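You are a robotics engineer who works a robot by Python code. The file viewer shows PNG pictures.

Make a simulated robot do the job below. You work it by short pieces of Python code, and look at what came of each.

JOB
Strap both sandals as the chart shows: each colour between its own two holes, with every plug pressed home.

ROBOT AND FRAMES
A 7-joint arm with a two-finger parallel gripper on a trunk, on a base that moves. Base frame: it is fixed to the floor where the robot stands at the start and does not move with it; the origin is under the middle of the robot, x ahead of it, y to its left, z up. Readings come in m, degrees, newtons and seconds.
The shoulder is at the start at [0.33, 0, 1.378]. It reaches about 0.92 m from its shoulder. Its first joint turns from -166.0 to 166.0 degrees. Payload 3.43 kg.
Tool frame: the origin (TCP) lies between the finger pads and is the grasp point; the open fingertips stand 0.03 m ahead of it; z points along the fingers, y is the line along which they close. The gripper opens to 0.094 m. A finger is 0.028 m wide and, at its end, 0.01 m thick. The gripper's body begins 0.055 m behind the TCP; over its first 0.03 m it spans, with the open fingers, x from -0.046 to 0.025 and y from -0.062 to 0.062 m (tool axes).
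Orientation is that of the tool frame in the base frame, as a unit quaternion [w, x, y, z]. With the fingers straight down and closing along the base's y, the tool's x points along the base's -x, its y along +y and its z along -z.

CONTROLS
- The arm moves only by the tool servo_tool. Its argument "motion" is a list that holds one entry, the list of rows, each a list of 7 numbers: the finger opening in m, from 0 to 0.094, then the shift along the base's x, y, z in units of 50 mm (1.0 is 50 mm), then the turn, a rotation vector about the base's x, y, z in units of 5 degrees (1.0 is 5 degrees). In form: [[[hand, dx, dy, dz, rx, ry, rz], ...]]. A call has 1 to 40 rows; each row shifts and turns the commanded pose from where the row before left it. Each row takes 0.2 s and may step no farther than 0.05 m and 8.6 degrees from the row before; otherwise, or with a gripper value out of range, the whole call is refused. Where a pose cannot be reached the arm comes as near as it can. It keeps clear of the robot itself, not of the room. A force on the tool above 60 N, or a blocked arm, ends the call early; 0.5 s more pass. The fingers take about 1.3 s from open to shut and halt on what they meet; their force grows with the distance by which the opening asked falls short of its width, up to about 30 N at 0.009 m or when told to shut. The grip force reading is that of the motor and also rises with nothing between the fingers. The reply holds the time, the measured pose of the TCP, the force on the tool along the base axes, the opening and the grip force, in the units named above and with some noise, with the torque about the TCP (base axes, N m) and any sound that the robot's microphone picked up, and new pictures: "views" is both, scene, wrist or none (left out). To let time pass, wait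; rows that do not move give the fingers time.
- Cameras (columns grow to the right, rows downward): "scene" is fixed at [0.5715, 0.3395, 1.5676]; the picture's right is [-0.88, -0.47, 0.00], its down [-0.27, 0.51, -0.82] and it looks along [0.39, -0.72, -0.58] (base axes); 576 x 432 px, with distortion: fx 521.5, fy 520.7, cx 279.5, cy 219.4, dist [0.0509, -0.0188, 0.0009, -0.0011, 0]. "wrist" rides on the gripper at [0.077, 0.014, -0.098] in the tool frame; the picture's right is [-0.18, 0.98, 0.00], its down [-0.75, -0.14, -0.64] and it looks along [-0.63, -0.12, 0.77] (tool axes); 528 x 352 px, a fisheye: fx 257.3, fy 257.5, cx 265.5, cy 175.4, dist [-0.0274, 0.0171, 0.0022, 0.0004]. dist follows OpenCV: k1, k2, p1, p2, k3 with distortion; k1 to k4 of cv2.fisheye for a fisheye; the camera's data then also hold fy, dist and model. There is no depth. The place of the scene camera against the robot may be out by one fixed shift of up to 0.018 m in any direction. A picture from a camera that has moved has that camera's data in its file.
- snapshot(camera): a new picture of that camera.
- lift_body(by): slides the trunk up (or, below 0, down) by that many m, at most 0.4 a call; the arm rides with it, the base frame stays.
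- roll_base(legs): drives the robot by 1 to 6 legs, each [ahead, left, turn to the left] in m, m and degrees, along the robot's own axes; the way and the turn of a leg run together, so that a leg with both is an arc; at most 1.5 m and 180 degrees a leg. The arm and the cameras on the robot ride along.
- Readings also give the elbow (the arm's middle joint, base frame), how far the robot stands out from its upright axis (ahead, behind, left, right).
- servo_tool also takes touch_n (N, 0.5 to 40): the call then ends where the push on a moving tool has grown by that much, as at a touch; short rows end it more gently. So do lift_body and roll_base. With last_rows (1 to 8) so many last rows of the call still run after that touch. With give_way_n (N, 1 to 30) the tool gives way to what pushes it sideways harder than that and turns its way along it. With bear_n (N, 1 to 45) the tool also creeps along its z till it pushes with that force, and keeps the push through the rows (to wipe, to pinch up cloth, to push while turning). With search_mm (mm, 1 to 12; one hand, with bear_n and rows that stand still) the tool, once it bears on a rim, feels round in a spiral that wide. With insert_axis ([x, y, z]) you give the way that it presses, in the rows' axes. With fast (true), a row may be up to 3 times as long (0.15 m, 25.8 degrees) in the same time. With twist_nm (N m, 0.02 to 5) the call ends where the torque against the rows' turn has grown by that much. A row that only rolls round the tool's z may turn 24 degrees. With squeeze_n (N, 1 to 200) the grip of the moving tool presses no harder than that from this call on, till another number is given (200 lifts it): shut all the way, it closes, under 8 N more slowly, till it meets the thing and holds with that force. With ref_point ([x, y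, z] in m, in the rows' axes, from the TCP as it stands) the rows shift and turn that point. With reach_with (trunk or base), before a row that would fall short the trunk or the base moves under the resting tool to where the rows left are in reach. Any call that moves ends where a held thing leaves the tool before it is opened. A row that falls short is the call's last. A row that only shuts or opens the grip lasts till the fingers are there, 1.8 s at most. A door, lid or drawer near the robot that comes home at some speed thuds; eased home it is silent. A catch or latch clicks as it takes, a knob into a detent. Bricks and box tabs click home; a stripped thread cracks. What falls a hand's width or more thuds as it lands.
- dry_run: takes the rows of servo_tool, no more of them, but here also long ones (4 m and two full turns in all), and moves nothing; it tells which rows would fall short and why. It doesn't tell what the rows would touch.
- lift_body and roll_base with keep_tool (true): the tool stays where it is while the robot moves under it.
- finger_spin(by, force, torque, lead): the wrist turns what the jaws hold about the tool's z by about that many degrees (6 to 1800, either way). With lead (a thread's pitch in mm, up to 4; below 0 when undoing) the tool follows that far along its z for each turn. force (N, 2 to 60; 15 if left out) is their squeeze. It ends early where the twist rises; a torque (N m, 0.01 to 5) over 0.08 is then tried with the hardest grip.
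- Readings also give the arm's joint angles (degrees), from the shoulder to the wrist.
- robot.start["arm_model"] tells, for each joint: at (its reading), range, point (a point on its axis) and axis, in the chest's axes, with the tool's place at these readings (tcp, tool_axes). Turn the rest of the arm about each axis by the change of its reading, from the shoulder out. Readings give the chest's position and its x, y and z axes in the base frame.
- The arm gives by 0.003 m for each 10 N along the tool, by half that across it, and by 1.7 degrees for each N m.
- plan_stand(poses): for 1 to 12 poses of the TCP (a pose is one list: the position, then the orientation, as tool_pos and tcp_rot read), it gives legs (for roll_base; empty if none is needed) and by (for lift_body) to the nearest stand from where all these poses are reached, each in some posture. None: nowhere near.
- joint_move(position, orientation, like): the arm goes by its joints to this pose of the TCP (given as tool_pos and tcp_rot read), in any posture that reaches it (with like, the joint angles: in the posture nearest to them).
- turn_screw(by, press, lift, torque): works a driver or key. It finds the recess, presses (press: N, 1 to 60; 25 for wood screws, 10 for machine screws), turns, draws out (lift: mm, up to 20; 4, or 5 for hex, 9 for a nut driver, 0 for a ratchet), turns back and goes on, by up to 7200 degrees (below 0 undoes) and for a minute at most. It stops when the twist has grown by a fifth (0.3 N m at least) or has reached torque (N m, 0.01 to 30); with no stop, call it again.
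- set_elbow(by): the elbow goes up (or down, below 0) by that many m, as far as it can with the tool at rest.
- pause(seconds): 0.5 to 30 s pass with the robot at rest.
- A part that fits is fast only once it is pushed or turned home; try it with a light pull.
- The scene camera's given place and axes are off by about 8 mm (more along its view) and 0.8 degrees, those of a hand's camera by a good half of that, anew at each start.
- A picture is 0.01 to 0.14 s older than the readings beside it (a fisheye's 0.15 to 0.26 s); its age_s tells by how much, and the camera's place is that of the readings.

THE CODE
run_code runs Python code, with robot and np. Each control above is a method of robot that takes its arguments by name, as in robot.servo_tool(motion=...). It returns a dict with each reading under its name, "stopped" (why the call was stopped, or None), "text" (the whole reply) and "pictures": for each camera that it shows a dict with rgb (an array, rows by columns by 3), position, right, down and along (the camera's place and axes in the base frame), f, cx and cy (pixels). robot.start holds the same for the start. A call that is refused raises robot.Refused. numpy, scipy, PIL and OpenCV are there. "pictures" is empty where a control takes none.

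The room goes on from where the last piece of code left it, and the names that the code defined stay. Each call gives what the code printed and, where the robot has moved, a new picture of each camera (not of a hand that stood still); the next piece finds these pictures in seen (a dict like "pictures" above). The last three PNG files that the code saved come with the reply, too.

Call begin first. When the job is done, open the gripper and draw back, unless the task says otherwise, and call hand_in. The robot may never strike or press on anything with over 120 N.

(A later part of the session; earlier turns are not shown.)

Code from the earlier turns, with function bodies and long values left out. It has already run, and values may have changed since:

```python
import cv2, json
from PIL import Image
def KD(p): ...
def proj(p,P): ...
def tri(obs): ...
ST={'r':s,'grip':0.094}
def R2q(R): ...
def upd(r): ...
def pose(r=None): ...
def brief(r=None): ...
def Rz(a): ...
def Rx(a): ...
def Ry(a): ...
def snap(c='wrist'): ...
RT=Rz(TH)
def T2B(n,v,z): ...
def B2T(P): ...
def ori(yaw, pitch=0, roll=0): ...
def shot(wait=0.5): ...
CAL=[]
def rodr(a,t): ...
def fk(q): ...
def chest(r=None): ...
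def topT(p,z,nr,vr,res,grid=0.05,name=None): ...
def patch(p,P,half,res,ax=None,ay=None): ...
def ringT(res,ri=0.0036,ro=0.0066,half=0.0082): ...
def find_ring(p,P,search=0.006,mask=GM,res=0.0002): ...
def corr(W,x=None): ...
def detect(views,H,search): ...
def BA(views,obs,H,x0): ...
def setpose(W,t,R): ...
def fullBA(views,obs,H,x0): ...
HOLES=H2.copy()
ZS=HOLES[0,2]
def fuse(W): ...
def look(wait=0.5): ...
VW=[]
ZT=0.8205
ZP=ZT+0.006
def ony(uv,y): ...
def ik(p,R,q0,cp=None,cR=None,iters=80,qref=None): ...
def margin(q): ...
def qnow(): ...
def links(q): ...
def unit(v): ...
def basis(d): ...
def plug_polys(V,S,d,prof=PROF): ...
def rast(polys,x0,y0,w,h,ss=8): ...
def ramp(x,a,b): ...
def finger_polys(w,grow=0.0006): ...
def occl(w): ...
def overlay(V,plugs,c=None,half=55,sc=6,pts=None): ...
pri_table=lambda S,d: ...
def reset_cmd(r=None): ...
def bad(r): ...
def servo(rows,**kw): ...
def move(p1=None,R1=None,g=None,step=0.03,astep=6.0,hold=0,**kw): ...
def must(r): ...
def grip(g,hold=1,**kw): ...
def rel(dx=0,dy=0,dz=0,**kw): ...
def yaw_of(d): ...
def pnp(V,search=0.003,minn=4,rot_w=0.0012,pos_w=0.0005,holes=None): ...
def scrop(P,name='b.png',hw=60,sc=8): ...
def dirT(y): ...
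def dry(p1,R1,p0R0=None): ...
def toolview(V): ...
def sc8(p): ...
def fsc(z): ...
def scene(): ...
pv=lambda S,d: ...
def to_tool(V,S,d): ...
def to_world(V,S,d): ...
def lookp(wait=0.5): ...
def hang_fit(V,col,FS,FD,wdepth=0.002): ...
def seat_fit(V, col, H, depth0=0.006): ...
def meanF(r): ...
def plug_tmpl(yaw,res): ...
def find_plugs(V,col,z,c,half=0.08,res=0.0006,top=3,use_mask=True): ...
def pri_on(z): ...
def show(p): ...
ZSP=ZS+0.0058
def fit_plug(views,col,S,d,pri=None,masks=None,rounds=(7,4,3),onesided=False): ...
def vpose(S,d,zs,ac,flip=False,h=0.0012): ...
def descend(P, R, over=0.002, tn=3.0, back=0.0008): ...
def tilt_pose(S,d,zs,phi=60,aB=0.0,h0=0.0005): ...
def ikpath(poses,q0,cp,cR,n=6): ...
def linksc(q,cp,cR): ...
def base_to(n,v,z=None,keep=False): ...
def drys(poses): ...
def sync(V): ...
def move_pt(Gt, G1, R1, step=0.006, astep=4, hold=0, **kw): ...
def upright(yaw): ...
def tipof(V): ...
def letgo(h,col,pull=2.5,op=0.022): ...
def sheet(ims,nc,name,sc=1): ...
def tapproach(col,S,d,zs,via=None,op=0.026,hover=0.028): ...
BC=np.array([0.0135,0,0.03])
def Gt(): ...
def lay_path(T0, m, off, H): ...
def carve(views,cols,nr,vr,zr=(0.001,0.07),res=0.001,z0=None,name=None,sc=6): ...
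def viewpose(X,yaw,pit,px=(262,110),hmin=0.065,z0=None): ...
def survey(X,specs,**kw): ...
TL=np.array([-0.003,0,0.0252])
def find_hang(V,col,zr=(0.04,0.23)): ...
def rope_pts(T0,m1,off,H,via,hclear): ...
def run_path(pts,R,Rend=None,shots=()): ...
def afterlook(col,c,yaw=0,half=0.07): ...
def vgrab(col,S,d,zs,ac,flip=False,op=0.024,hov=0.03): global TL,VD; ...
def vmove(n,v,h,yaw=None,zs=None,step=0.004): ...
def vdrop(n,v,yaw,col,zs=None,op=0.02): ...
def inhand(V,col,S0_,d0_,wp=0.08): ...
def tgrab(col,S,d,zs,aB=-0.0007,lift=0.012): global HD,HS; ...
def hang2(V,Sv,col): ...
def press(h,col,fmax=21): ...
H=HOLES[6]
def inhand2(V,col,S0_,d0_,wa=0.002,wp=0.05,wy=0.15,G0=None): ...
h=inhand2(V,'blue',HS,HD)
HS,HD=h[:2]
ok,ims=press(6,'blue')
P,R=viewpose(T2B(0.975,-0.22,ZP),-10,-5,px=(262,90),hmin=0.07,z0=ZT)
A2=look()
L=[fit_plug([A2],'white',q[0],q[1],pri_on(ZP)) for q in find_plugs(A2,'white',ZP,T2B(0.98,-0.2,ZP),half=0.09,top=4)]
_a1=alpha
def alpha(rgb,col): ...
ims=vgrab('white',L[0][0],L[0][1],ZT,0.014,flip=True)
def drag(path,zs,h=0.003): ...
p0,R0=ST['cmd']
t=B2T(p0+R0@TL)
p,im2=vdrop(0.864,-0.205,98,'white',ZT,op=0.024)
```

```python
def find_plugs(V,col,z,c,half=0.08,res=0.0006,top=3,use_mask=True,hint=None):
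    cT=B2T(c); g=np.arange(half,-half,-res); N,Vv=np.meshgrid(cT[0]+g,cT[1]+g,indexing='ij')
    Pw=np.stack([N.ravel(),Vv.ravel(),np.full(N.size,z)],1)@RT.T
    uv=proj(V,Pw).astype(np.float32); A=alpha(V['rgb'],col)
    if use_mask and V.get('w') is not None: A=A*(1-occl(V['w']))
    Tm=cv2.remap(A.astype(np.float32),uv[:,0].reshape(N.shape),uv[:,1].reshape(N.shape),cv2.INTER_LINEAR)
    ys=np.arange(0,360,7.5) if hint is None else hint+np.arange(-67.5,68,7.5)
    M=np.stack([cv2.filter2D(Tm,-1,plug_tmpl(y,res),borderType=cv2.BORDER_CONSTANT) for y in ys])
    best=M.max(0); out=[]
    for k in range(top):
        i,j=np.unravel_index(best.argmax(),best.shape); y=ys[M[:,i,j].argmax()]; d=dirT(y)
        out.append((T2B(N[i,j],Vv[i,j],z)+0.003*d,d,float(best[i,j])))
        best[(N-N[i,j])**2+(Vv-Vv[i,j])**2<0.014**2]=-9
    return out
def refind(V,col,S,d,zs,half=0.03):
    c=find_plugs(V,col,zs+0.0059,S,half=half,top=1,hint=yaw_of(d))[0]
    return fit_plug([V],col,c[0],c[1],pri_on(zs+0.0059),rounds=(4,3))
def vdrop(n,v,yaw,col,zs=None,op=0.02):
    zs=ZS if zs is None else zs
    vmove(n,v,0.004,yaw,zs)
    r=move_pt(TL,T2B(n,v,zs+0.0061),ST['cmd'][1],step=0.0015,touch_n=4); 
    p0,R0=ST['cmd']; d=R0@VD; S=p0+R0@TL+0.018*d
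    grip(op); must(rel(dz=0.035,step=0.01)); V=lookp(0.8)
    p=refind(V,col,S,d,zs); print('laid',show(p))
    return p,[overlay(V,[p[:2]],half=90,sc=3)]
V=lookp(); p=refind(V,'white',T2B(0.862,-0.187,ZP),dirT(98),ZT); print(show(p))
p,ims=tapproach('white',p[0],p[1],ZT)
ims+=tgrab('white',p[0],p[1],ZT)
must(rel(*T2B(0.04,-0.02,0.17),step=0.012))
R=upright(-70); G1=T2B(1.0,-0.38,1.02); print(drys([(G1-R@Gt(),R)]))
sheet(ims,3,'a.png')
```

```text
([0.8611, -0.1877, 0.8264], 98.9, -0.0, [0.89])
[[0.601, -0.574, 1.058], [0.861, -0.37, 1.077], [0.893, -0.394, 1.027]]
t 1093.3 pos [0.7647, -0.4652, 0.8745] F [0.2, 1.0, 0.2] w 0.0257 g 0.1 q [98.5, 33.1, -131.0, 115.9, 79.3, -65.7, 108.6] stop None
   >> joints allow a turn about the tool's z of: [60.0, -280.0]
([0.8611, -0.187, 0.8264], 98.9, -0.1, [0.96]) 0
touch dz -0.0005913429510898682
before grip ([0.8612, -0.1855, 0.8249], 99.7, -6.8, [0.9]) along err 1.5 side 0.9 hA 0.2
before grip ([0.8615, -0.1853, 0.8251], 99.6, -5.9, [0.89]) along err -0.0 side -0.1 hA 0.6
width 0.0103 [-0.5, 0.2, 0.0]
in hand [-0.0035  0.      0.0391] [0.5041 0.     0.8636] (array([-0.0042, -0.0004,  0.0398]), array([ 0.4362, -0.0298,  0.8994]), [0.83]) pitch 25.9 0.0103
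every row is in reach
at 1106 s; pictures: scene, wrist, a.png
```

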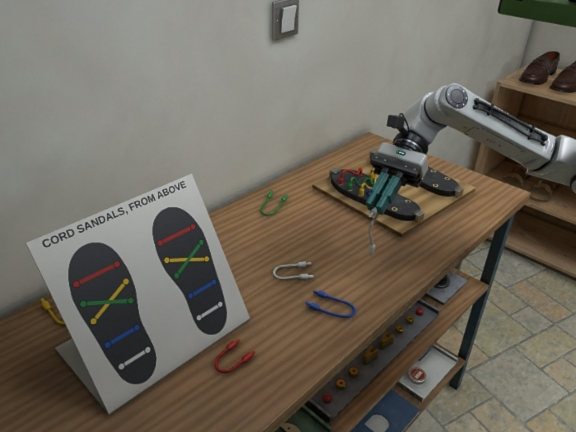

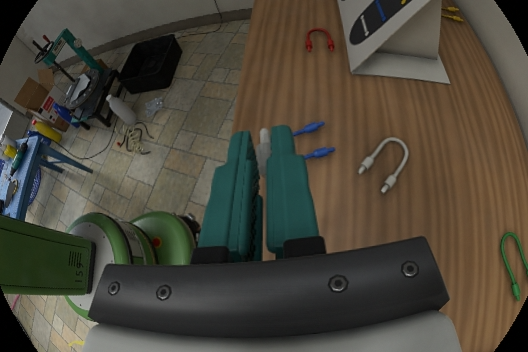

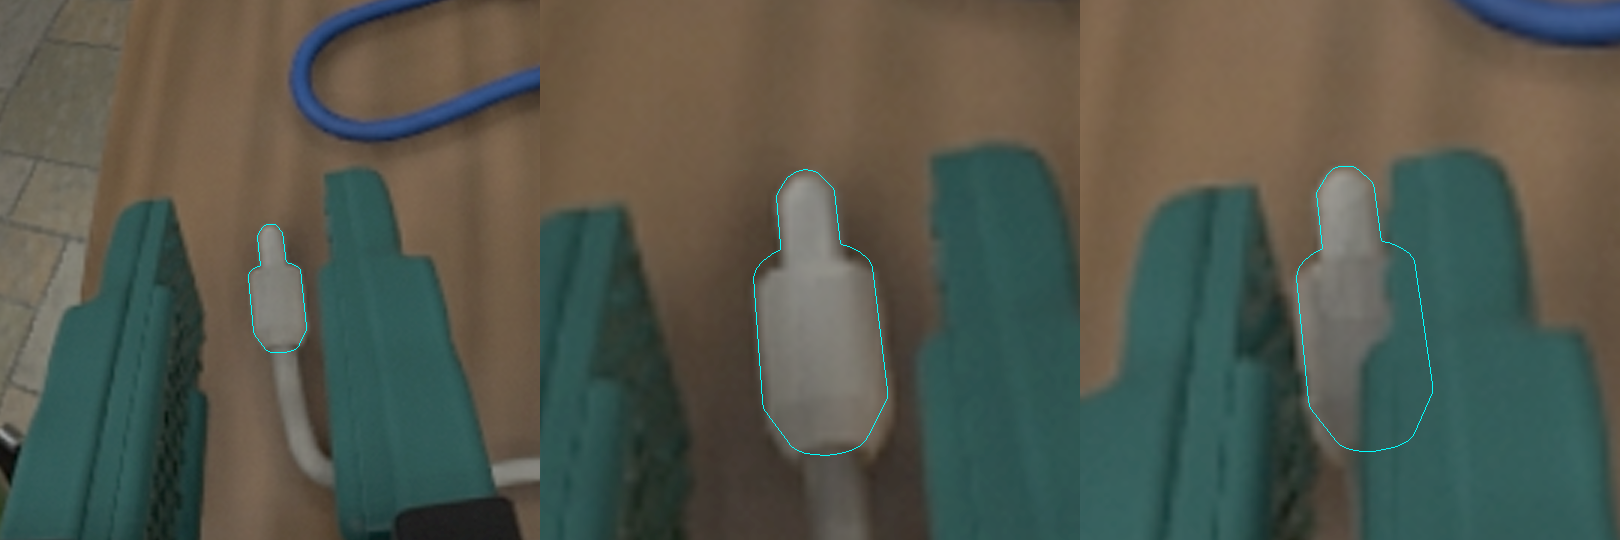

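```python
def alpha(rgb,col):
    if col=='white':
        f=rgb.astype(np.float32); mx=f.max(2);mn=f.min(2); sat=ramp((mx-mn)/(mx+5),0.33,0.18)
        if rgb.shape[0]<200:
            v=mn[sat>0.7]; fg=np.percentile(v,92) if len(v)>20 else 100
            co=(np.minimum(sat,ramp(mn,0.48*fg,0.66*fg))>0.5).astype(np.uint8)
            k=np.ones((7,7),np.uint8); B=f[...,2]
            hi=cv2.dilate(B*co,np.ones((5,5),np.uint8)); lo=cv2.erode(B,k)
            a_=ramp((B-lo)/np.maximum(hi-lo,12),0.2,0.8)
            core=cv2.erode(co,np.ones((5,5),np.uint8)); band=cv2.dilate(co,np.ones((3,3),np.uint8))
            return np.where(core>0,1,a_*band).astype(np.float32)
        return np.minimum(sat,ramp(mn,50,80))
    return _a1(rgb,col)
must(rel(*T2B(0.03,-0.06,-0.02),step=0.012)); V=lookp(1.0)
S0_=np.array([-0.003,0,0.0374]); d0_=unit([0.5,0,0.866])
h=inhand(V,'white',S0_,d0_); print(h); h2=inhand(V,'white',S0_,d0_,0.02); print(h2)
U=dict(toolview(V)); Ua=dict(U); A=np.zeros((352,528),np.float32); A[110:190,240:290]=alpha(V['rgb'][110:190,240:290],'white'); Ua['rgb']=np.repeat((A*255).astype(np.uint8)[...,None],3,2)
sheet([overlay(U,[h[:2]],half=32,sc=8),overlay(U,[(S0_,d0_)],half=32,sc=8),overlay(Ua,[h[:2]],half=32,sc=8)],3,'a.png')
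```

```text
(array([-0.0036, -0.0002,  0.0382]), array([ 0.4311, -0.0155,  0.9021]), [0.81])
(array([-0.0031, -0.0001,  0.0376]), array([ 0.4892, -0.0098,  0.8721]), [0.79])
at 1109 s; pictures: scene, wrist, a.png
```

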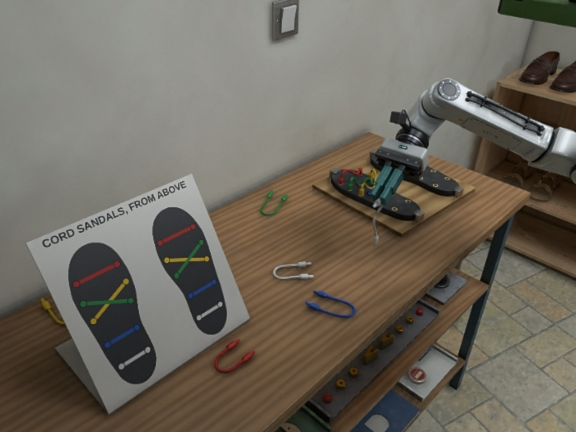

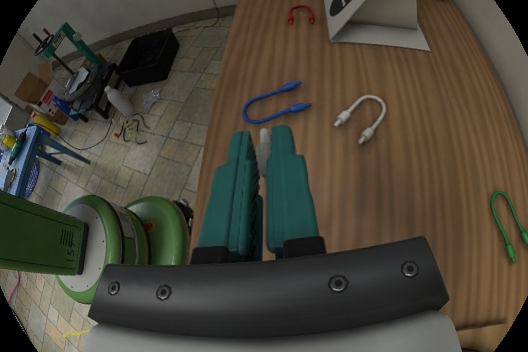

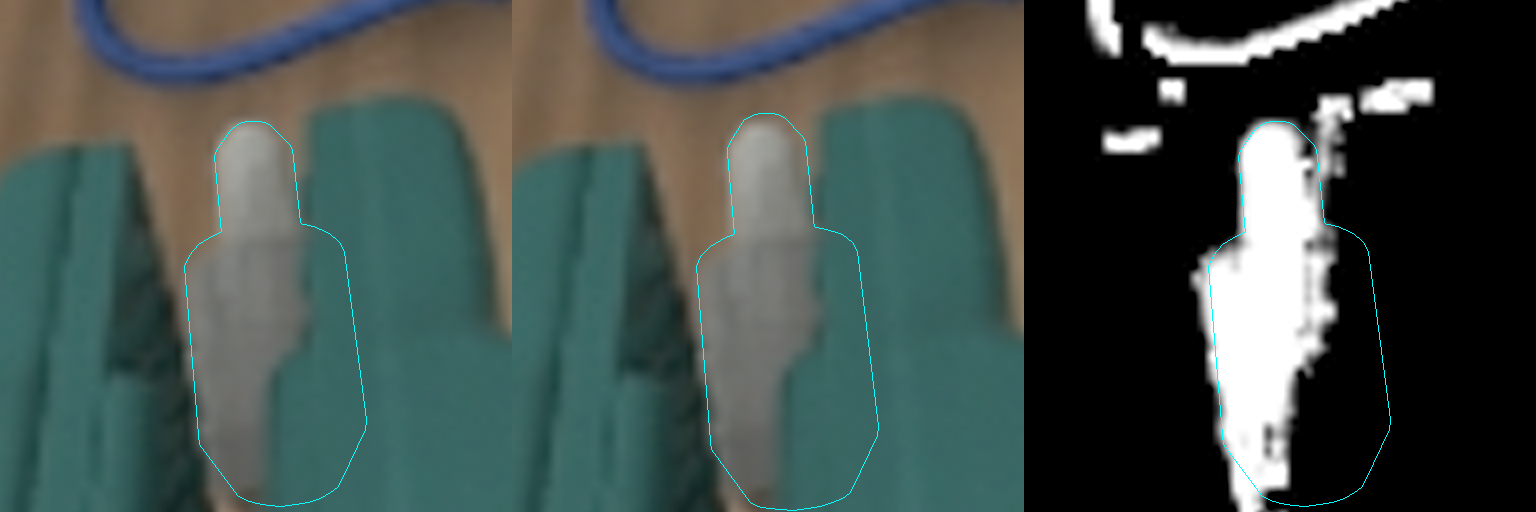

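```python
HS=np.array([-0.0034,-0.0001,0.0368]); HD=unit([0.5,-0.008,0.866])
R=upright(-80); G1=T2B(0.995,-0.555,0.99); t=drys([(T2B(0.98,-0.36,1.03),upright(-75)),(G1-R@Gt(),R),(HOLES[5]-R@HS,R)]); print(t)
if 'every row' not in t:
    base_to(0.58,-0.30,1.378,keep=True); t=drys([(T2B(0.98,-0.36,1.03),upright(-75)),(G1-R@Gt(),R),(HOLES[5]-R@HS,R)]); print(t)
assert 'every row' in t
must(move_pt(Gt(),T2B(0.98,-0.38,1.01),upright(-75),step=0.01,astep=4)); must(move_pt(Gt(),G1+[0,0,0.01],R,step=0.008,hold=3)); brief()
V=lookp(2.0); Sv=scene(); f,off=hang2(V,Sv,'white'); print(B2T(off))
sheet([overlay(V,[f[:2],to_world(V,HS,HD)],c=(262,100),half=90,sc=3),overlay(Sv,[f[:2]],c=proj(Sv,f[0]+[0,0,0.05])[0],half=45,sc=6)],2,'a.png')
print(B2T(tri([(corr(CAL[0]),(807/2,16/2)),(corr(CAL[1]),(1258/3,131/3)),(VW[1],((1093-792)/1.5,240/1.5))])[0]))
```

```text
every row is in reach
t 1119.6 pos [0.792, -0.8002, 1.0197] F [-0.6, -0.5, -0.1] w 0.0101 g 30.0 q [64.9, 83.2, -123.4, 129.6, 48.0, -96.4, 153.9] stop None
   >> mean force: [0.24, -0.01, -0.21] | joints allow a turn about the tool's z of: [40.0, -340.0]
scene score [0.509 0.009]
[ 0.0066 -0.02   -0.1167]
[ 0.9409 -0.4097  0.8318]
at 1122 s; pictures: scene, wrist, a.png
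```

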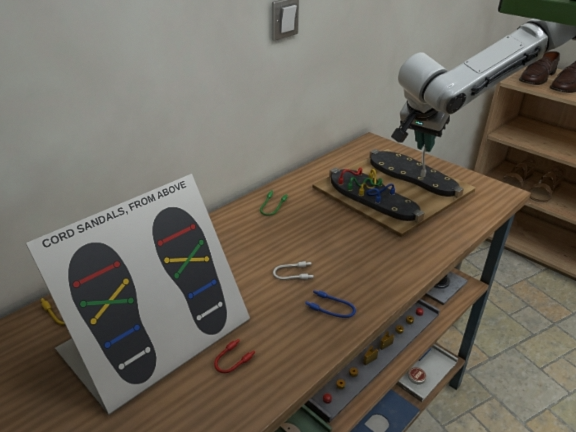

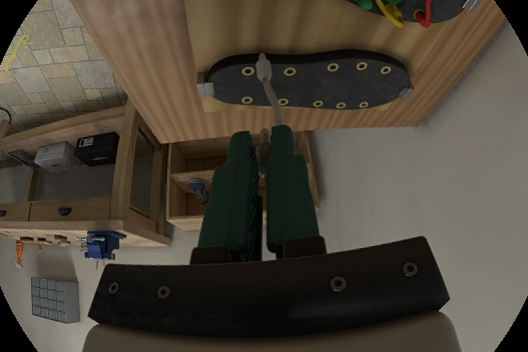

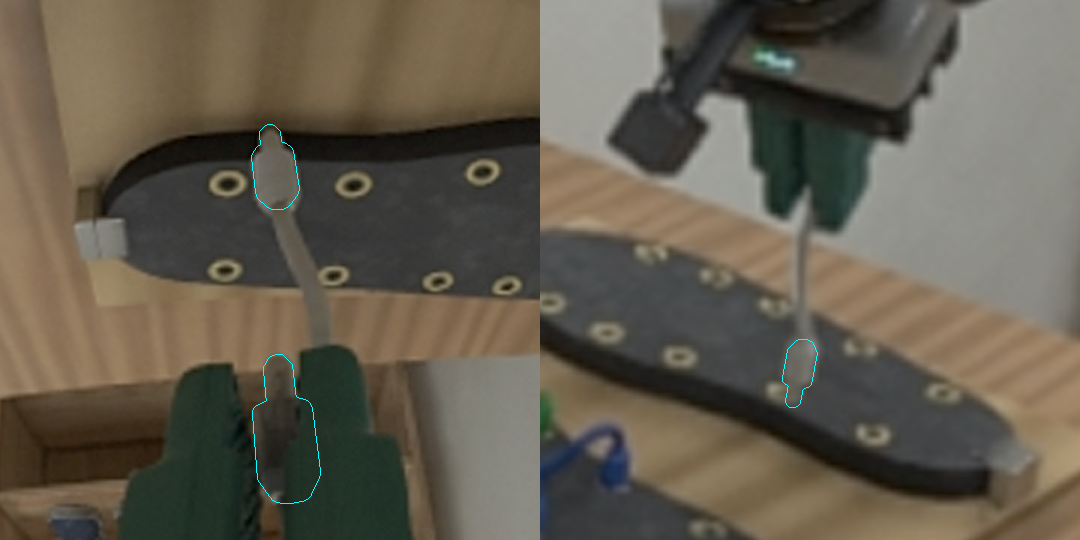

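```python
ZB=0.8324
H=HOLES[5]; z=np.array([0,0,1.]); m=dirT(88); T0=T2B(0.99,-0.597,ZB); G0=T0-off; R=upright(-85)
pts=[G0-0.006*m+0.02*z,G0-0.006*m+0.006*z,G0+0.003*m-0.001*z,G0+0.017*m-0.005*z,G0+0.032*m-0.014*z,G0+0.05*m-0.028*z,T2B(0.995,-0.48,ZS+0.05),H+0.036*z]
t=drys([(p_-R@Gt(),R) for p_ in pts]+[(pts[-1]-[0,0,0.026]-R@Gt(),R)]); print(t); assert 'every row' in t
ims=run_path(pts,R,shots=(4,6)); brief()
V=lookp(1.0); h=inhand(V,'white',HS,HD); print(h,V['npnp'])
sheet(ims+[overlay(V,[to_world(V,HS,HD)],half=40,sc=5,pts=[H])],3,'a.png',1.3); scrop(T2B(1.0,-0.51,ZS+0.02),hw=50,sc=10)
```

```text
every row is in reach
t 1139.9 pos [0.8256, -0.7112, 0.9059] F [-0.5, 0.8, -0.4] w 0.0101 g 30.0 q [52.0, 64.4, -125.4, 113.8, 40.9, -100.7, 162.3] stop None
   >> joints allow a turn about the tool's z of: [40.0, -350.0]
(array([-0.0033, -0.0001,  0.0373]), array([ 0.4879, -0.0047,  0.8729]), [0.27]) 1
at 1141 s; pictures: scene, wrist, a.png, b.png
```

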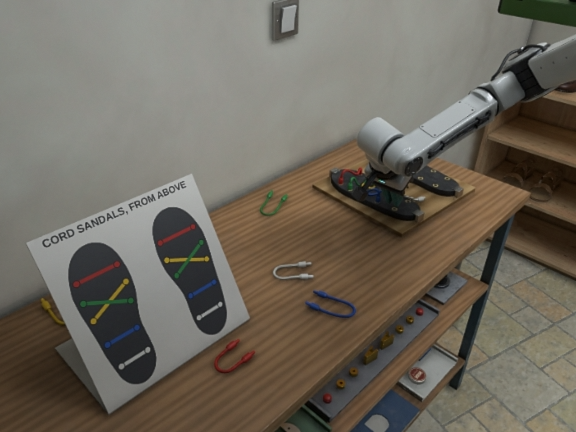

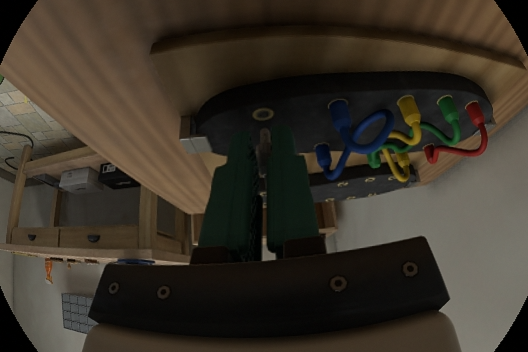

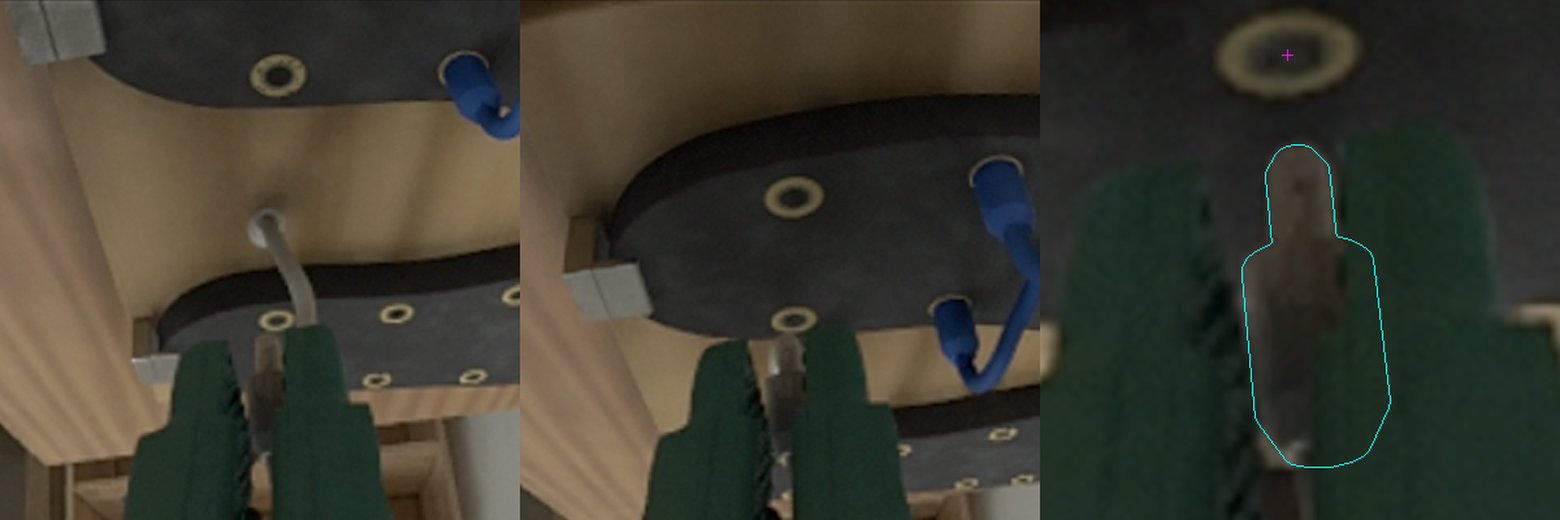

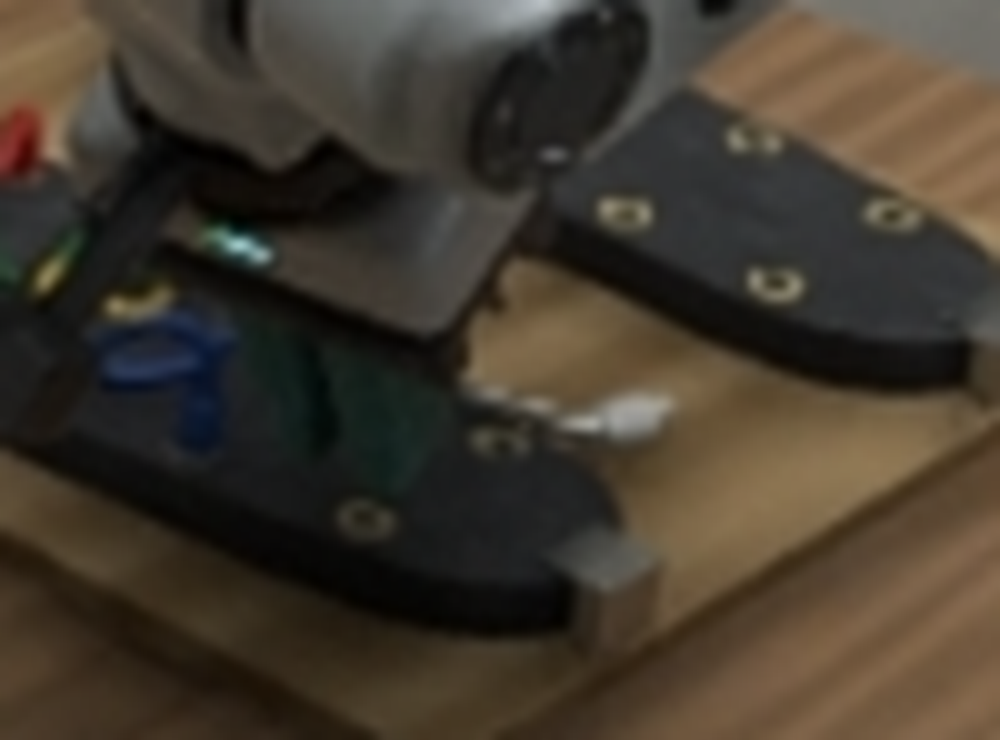

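```python
ok,ims=press(5,'white')
if ok:
    ims+=letgo(5,'white')
    P,R=viewpose(T2B(0.99,-0.56,ZB),-70,-5,px=(262,90),hmin=0.06); must(move(P,R,g=0.07)); V=lookp(1.0)
    p=refind(V,'white',T2B(0.99,-0.57,ZB),dirT(-90),ZB,half=0.04); print(show(p)); ims.append(overlay(V,[p[:2]],half=105,sc=2))
sheet(ims,4,'a.png'); scrop(T2B(1.0,-0.51,ZS+0.02),hw=50,sc=8)
```

```text
aligned [-0.0323 -0.6578 -0.381 ] rings 0 axis [-0.0008  0.0024 -1.    ]
depth,Fz,Flat [(-0.7, 0.1, 0.1), (-0.0, 0.1, 0.2), (1.8, 0.9, 0.8), (2.4, 2.4, 1.3), (3.6, 3.8, 1.2), (5.6, 3.3, 1.1), (6.4, 5.1, 0.8), (6.9, 7.9, 1.7), (6.9, 8.7, 0.1), (9.2, 11.1, 2.0), (10.8, 8.9, 0.9), (12.0, 8.7, 1.0), (12.5, 13.1, 1.9), (12.4, 17.8, 1.7), (12.2, 19.9, 2.7), (12.1, 24.0, 1.1)] offset [  0.4733  -0.3497 -12.0812] w 0.0102 rim 0 ok True
pull -4.8 rise mm -1.04
seat gap mm 0.3 [0.5]
([0.9843, -0.5731, 0.8383], -80.5, -0.2, [0.81])
at 1186 s; pictures: scene, wrist, a.png, b.png
```

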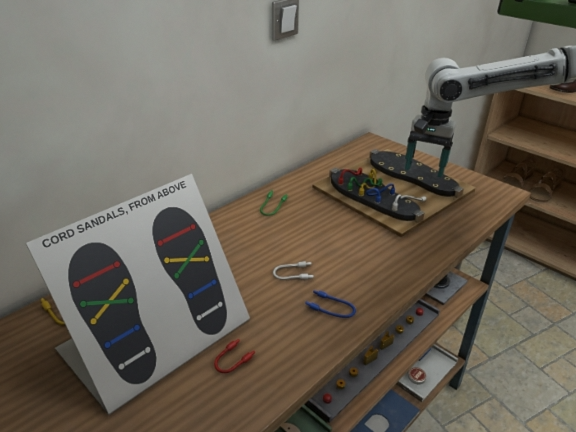

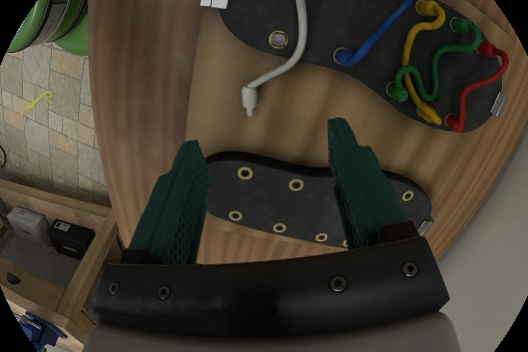

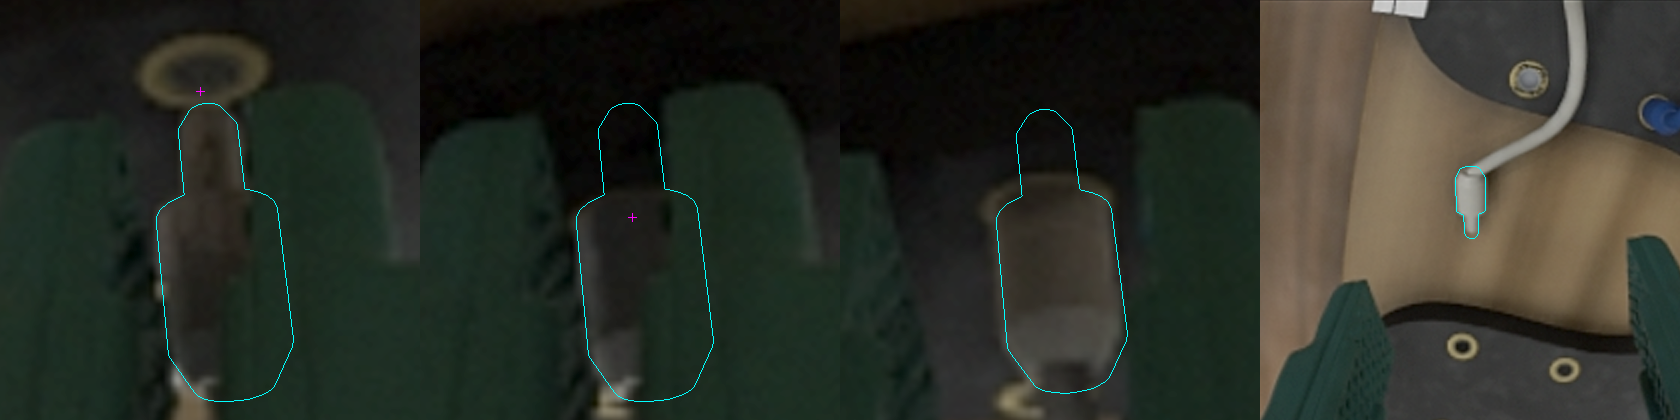

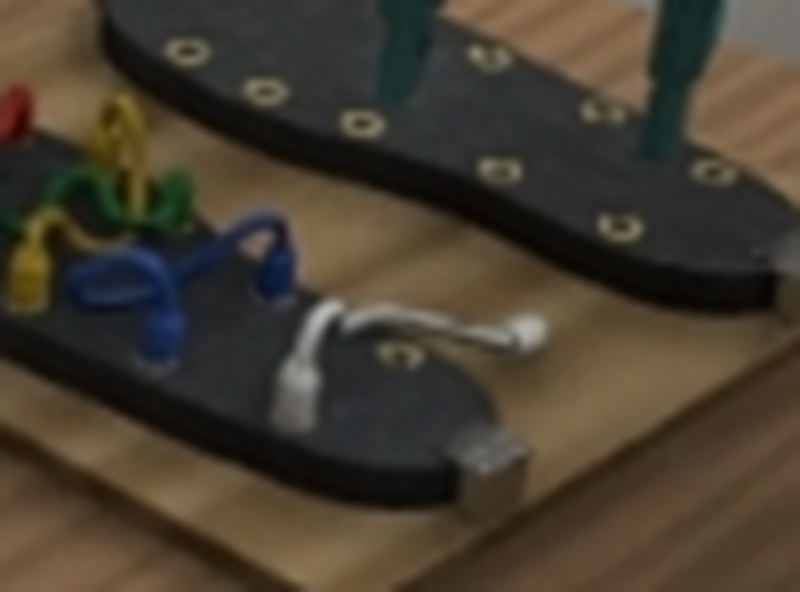

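```python
must(move(T2B(0.985,-0.57,0.95),ori(20,0),g=0.024))
ims=vgrab('white',p[0],p[1],ZB,0.003,flip=True,op=0.022,hov=0.04)
p0,R0=ST['cmd']; t=B2T(p0+R0@TL); print(t)
vmove(t[0],t[1],0.008,None,ZS)
for n,v,y in [(0.975,-0.565,-130),(0.962,-0.555,180),(0.965,-0.535,125),(0.974,-0.515,95)]: vmove(n,v,0.008,y,ZS)
ims.append(overlay(look(),[],c=(265,150),half=90,sc=3))
p,im2=vdrop(0.977,-0.503,92,'white',ZS)
sheet(ims+im2,2,'a.png'); scrop(T2B(1.0,-0.51,ZS+0.02),hw=50,sc=8)
```

```text
above ([0.9844, -0.5689, 0.8383], -83.2, -0.6, [0.91])
width 0.0106 touch 0.00039999999999995595
[ 0.9825 -0.5508  0.84  ]
laid ([0.9753, -0.4859, 0.8586], 94.7, 0.1, [0.84])
at 1223 s; pictures: scene, wrist, a.png, b.png
```

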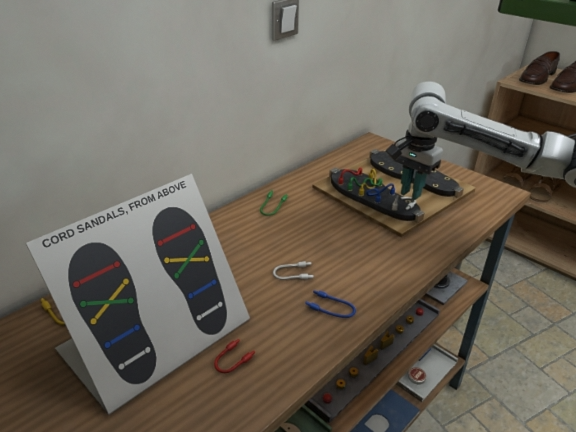

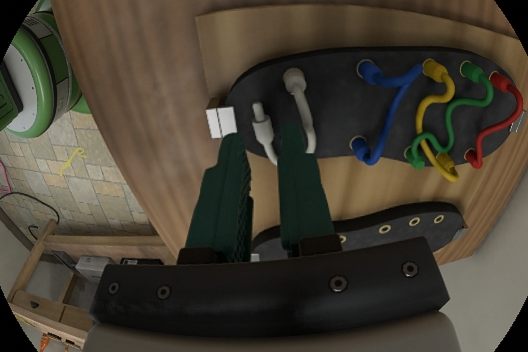

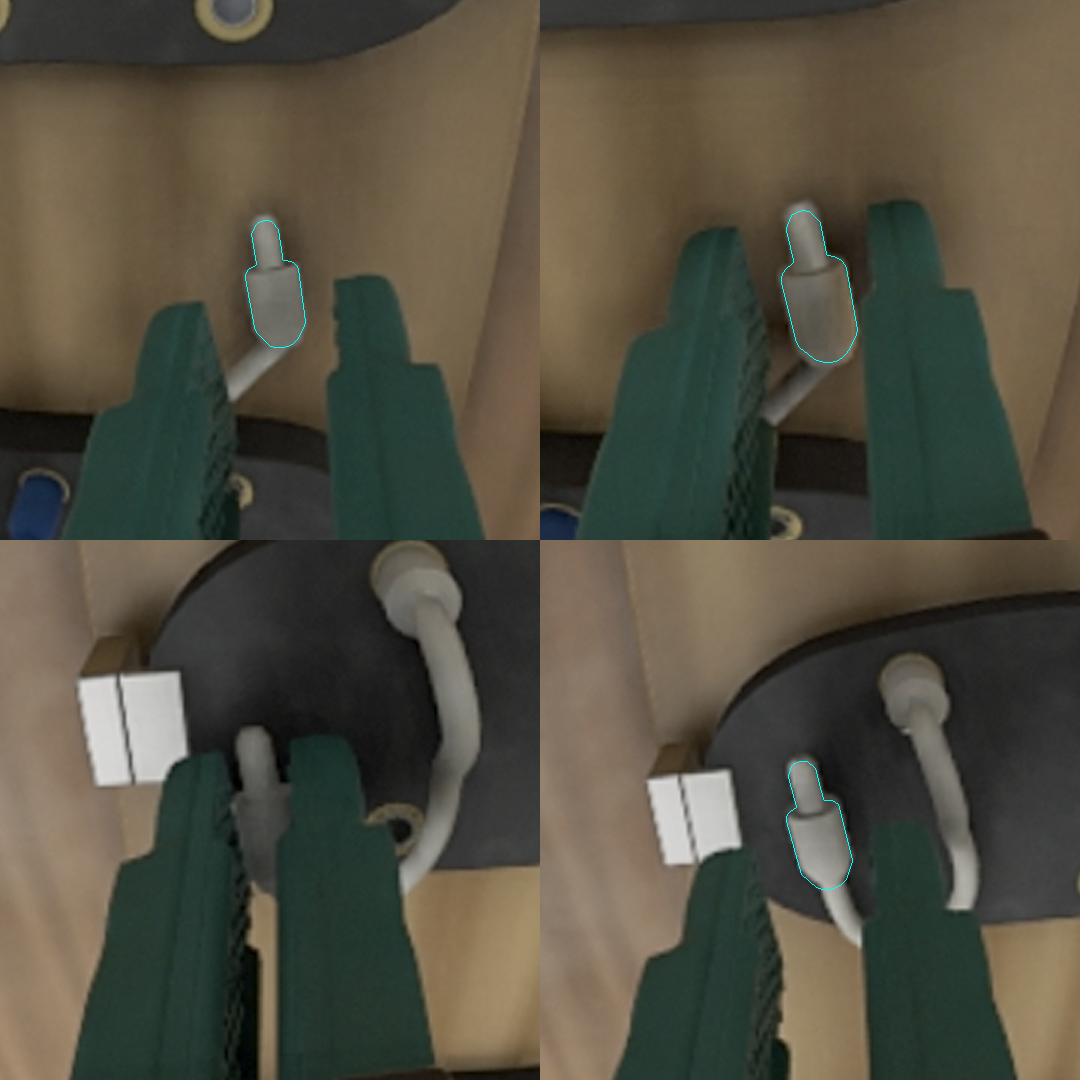

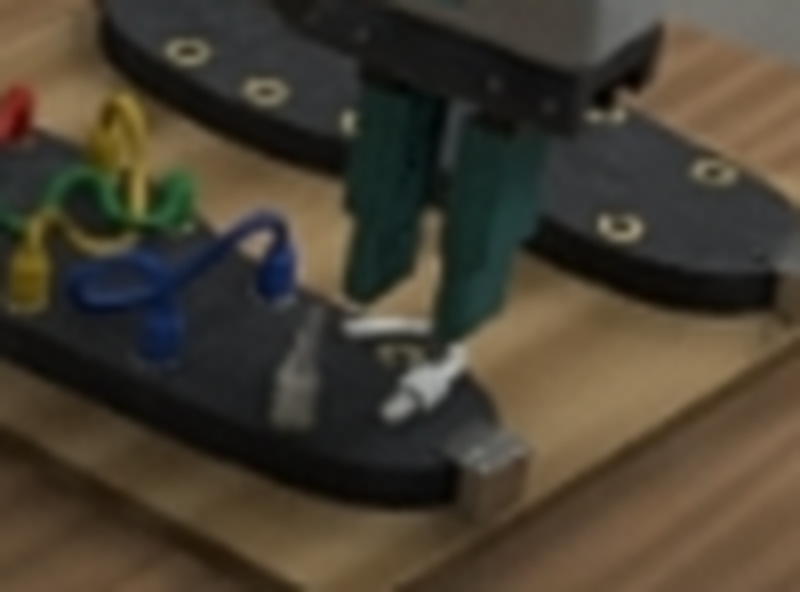

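```python
import inspect
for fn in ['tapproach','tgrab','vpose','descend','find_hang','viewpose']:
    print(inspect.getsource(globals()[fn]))
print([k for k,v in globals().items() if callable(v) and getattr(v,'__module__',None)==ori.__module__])
print(ST['r'].keys()); print(qnow())
```

```text
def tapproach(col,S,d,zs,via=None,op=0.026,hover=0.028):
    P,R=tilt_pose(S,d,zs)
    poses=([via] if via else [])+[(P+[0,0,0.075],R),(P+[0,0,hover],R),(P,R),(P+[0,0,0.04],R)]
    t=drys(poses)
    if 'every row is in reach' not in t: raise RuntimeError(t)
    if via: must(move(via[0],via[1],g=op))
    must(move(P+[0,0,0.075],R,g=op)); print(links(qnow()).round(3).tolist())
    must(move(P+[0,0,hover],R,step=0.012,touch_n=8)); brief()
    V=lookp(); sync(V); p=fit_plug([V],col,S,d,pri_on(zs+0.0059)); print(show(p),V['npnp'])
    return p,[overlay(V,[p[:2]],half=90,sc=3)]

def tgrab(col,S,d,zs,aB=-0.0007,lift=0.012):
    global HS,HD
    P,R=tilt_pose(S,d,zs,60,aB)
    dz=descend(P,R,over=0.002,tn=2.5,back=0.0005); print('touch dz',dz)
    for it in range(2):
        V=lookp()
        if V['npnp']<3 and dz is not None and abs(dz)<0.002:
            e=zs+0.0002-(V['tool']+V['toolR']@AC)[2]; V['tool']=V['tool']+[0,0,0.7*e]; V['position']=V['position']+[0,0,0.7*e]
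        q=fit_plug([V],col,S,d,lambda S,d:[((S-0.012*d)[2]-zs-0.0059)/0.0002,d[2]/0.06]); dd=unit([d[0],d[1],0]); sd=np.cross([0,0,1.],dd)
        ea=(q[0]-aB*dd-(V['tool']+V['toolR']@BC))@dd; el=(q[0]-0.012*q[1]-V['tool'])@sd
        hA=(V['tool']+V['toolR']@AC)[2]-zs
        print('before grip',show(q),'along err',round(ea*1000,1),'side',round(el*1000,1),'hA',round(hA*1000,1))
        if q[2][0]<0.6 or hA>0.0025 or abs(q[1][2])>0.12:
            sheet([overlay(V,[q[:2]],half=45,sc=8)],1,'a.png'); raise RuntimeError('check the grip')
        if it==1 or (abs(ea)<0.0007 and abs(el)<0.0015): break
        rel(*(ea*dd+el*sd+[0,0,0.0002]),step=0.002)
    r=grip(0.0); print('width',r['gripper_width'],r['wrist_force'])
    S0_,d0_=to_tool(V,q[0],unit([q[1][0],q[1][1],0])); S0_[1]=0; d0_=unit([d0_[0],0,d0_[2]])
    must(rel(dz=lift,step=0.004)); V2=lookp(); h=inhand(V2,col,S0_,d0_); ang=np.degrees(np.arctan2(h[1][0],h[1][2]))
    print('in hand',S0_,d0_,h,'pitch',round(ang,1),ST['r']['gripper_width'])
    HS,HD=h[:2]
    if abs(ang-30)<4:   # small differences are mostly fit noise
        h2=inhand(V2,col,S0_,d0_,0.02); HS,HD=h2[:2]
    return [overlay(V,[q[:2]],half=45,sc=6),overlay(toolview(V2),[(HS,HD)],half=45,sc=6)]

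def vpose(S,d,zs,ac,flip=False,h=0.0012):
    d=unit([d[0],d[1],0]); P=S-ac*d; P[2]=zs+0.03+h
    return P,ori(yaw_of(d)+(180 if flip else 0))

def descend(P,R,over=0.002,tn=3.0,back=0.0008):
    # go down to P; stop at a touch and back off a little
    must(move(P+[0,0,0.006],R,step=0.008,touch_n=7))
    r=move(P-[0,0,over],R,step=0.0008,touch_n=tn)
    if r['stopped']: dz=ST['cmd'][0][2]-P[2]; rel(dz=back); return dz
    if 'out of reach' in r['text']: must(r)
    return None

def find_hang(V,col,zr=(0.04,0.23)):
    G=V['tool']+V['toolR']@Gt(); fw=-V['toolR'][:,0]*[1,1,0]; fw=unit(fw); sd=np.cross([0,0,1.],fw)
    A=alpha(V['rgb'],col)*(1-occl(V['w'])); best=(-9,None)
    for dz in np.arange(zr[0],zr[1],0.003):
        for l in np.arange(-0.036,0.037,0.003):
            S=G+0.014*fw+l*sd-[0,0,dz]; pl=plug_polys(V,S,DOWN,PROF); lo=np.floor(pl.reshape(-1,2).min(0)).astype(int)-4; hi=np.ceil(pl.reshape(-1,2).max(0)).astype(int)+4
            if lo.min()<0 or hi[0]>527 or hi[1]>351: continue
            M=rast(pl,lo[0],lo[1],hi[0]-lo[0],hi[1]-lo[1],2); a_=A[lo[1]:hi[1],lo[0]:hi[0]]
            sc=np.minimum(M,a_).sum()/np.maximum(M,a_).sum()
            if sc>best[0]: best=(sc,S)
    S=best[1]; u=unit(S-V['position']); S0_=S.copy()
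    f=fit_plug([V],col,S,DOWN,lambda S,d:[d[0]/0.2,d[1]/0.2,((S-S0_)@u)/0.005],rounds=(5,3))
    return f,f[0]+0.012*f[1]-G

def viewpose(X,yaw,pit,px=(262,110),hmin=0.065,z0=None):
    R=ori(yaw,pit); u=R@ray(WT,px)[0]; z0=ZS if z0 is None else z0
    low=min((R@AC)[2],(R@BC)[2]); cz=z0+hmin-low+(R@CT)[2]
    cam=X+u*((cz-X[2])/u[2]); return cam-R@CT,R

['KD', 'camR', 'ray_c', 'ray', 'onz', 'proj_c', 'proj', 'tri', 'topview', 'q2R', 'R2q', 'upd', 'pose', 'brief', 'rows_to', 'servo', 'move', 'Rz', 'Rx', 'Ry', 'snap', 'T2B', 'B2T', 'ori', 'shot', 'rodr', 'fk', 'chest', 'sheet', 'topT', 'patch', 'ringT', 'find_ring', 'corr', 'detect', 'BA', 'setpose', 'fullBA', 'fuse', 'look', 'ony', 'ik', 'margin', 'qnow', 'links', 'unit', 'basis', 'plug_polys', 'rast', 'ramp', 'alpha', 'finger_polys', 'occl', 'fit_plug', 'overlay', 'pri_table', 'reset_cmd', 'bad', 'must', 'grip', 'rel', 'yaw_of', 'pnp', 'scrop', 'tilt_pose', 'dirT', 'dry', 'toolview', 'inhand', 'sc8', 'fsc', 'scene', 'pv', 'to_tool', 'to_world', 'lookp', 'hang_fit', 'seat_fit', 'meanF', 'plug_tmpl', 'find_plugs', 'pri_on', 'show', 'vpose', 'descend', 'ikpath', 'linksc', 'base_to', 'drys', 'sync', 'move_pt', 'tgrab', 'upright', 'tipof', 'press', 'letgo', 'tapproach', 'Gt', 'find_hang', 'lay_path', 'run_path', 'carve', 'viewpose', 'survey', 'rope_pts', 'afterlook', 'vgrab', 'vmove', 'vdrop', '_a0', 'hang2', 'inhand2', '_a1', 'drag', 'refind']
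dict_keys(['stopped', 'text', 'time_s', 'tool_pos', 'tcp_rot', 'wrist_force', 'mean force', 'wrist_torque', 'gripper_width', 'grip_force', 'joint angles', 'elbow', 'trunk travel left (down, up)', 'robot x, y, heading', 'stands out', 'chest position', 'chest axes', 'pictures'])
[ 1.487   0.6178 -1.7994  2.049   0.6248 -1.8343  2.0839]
at 1223 s; pictures: none, as the robot has not moved
```

```python
must(rel(dz=0.04,step=0.01))
p,ims=tapproach('white',p[0],p[1],ZS,op=0.022)
print(np.degrees(qnow()).round(0))
sheet(ims,1,'a.png')
```

```text
[[0.656, -0.628, 1.104], [0.985, -0.663, 1.115], [0.991, -0.695, 1.06]]
t 1228.8 pos [0.7827, -0.7811, 0.9087] F [0.4, 0.8, 0.1] w 0.0217 g 0.0 q [83.5, 39.7, -81.4, 83.3, 98.8, -97.4, 85.8] stop None
   >> joints allow a turn about the tool's z of: [90.0, -250.0]
([0.9755, -0.4841, 0.8586], 91.9, -0.2, [0.78]) 0
[ 84.  40. -82.  84.  99. -97.  86.]
at 1229 s; pictures: scene, wrist, a.png
```

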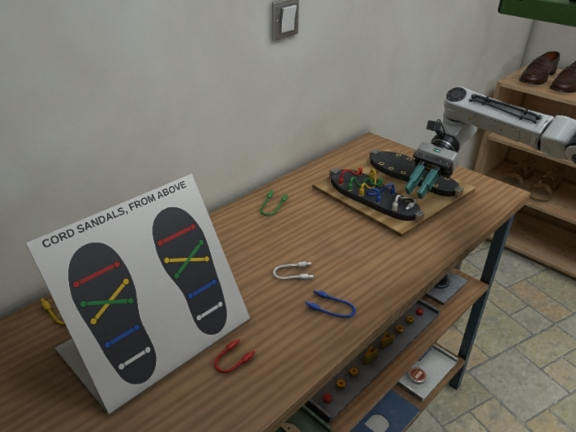

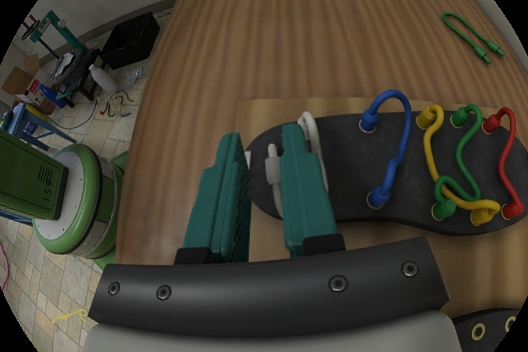

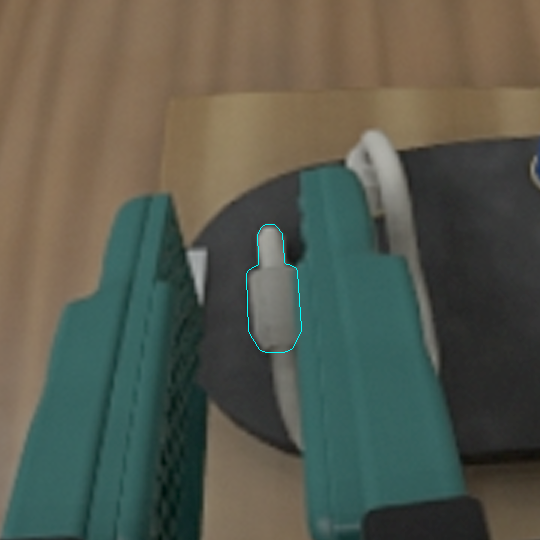

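```python
grip(0.019)
ims=tgrab('white',p[0],p[1],ZS)
sheet(ims,2,'a.png')
```

```text
touch dz -3.193685442026695e-05
before grip ([0.975, -0.4804, 0.8553], 97.0, -15.8, [0.8]) along err 4.4 side 0.4 hA 0.1
Traceback (most recent call last):
  File "code98", line 2, in <module>
    ims=tgrab('white',p[0],p[1],ZS)
  File "code73", line 21, in tgrab
    sheet([overlay(V,[q[:2]],half=45,sc=8)],1,'a.png'); raise RuntimeError('check the grip')
                                                        ^^^^^^^^^^^^^^^^^^^^^^^^^^^^^^^^^^^^
RuntimeError: check the grip
at 1235 s; pictures: scene, wrist, a.png
```

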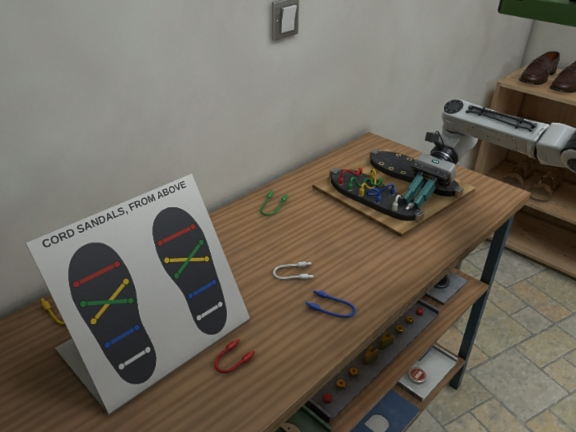

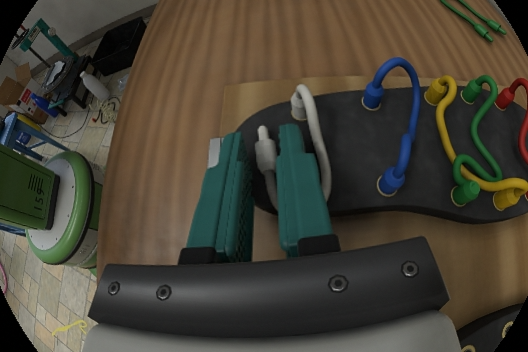

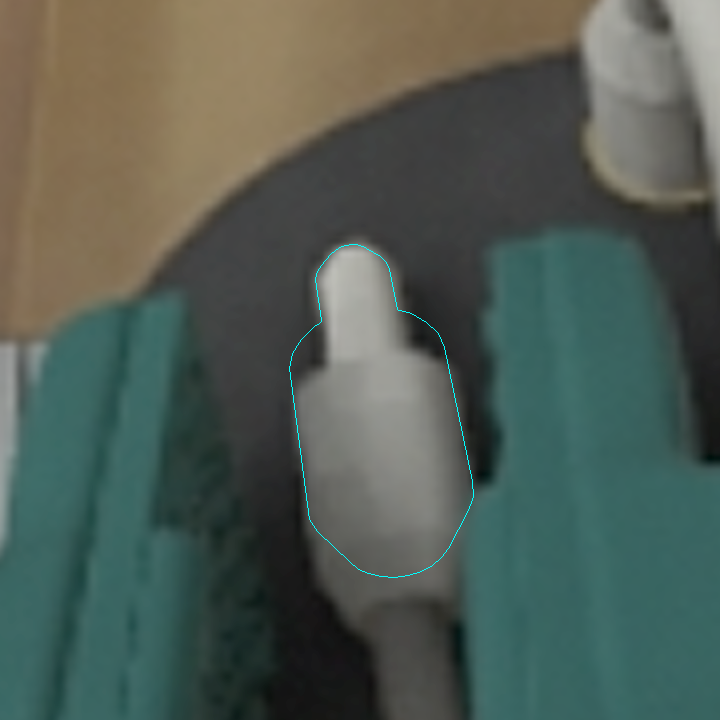

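```python
V=lookp(); print(V['npnp'])
q=fit_plug([V],'white',p[0],p[1],pri_on(ZSP),rounds=(3,2)); print(show(q),show(p))
dd=unit([p[1][0],p[1][1],0]); sd=np.cross([0,0,1.],dd)
for S in (p[0],q[0]):
    print('along',((S+0.0007*dd-(V['tool']+V['toolR']@BC))@dd*1000).round(1),'side',((S-0.012*dd-V['tool'])@sd*1000).round(1))
sheet([overlay(V,[p[:2]],half=45,sc=6),overlay(V,[q[:2]],half=45,sc=6)],2,'a.png')
```

```text
0
([0.9755, -0.4823, 0.8583], 94.9, -1.8, [0.73]) ([0.9755, -0.4841, 0.8586], 91.9, -0.2, [0.78])
along 0.8 side 1.0
along 2.6 side 1.0
at 1236 s; pictures: scene, wrist, a.png
```

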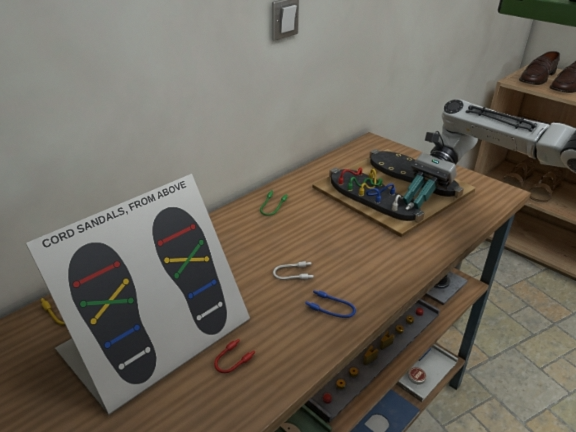

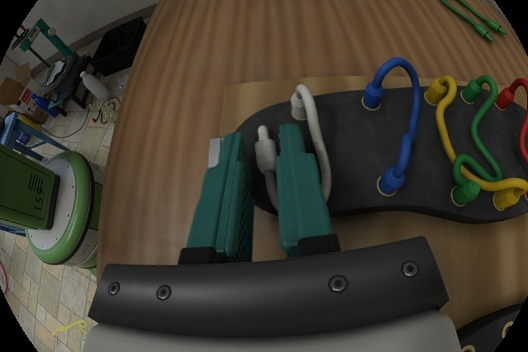

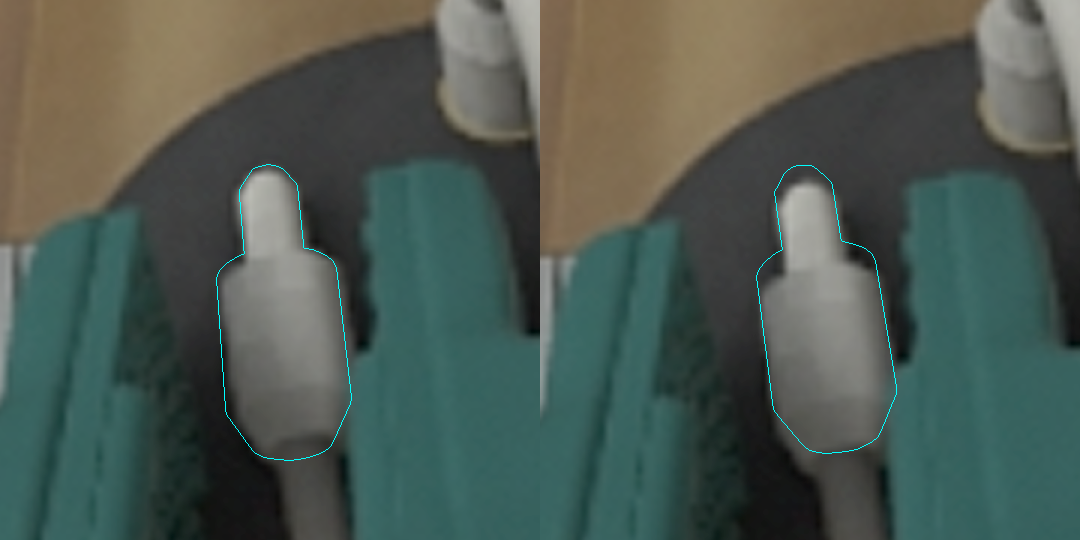

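```python
S1=p[0]-0.0006*dd
r=grip(0.0); print('width',r['gripper_width'],r['wrist_force'])
S0_,d0_=to_tool(V,S1,dd); S0_[1]=0; d0_=unit([d0_[0],0,d0_[2]])
must(rel(dz=0.012,step=0.004)); V2=lookp(); h=inhand(V2,'white',S0_,d0_); print(S0_,d0_,h,np.degrees(np.arctan2(h[1][0],h[1][2])))
sheet([overlay(toolview(V2),[(S0_,d0_)],half=45,sc=6),overlay(toolview(V2),[h[:2]],half=45,sc=6)],2,'a.png')
```

```text
width 0.0109 [-0.4, -0.3, -1.3]
[-0.0019  0.      0.0382] [0.4959 0.     0.8684] (array([-0.0022, -0.0008,  0.0392]), array([ 0.4393, -0.072 ,  0.8955]), [0.54]) 26.132286395970933
at 1238 s; pictures: scene, wrist, a.png
```

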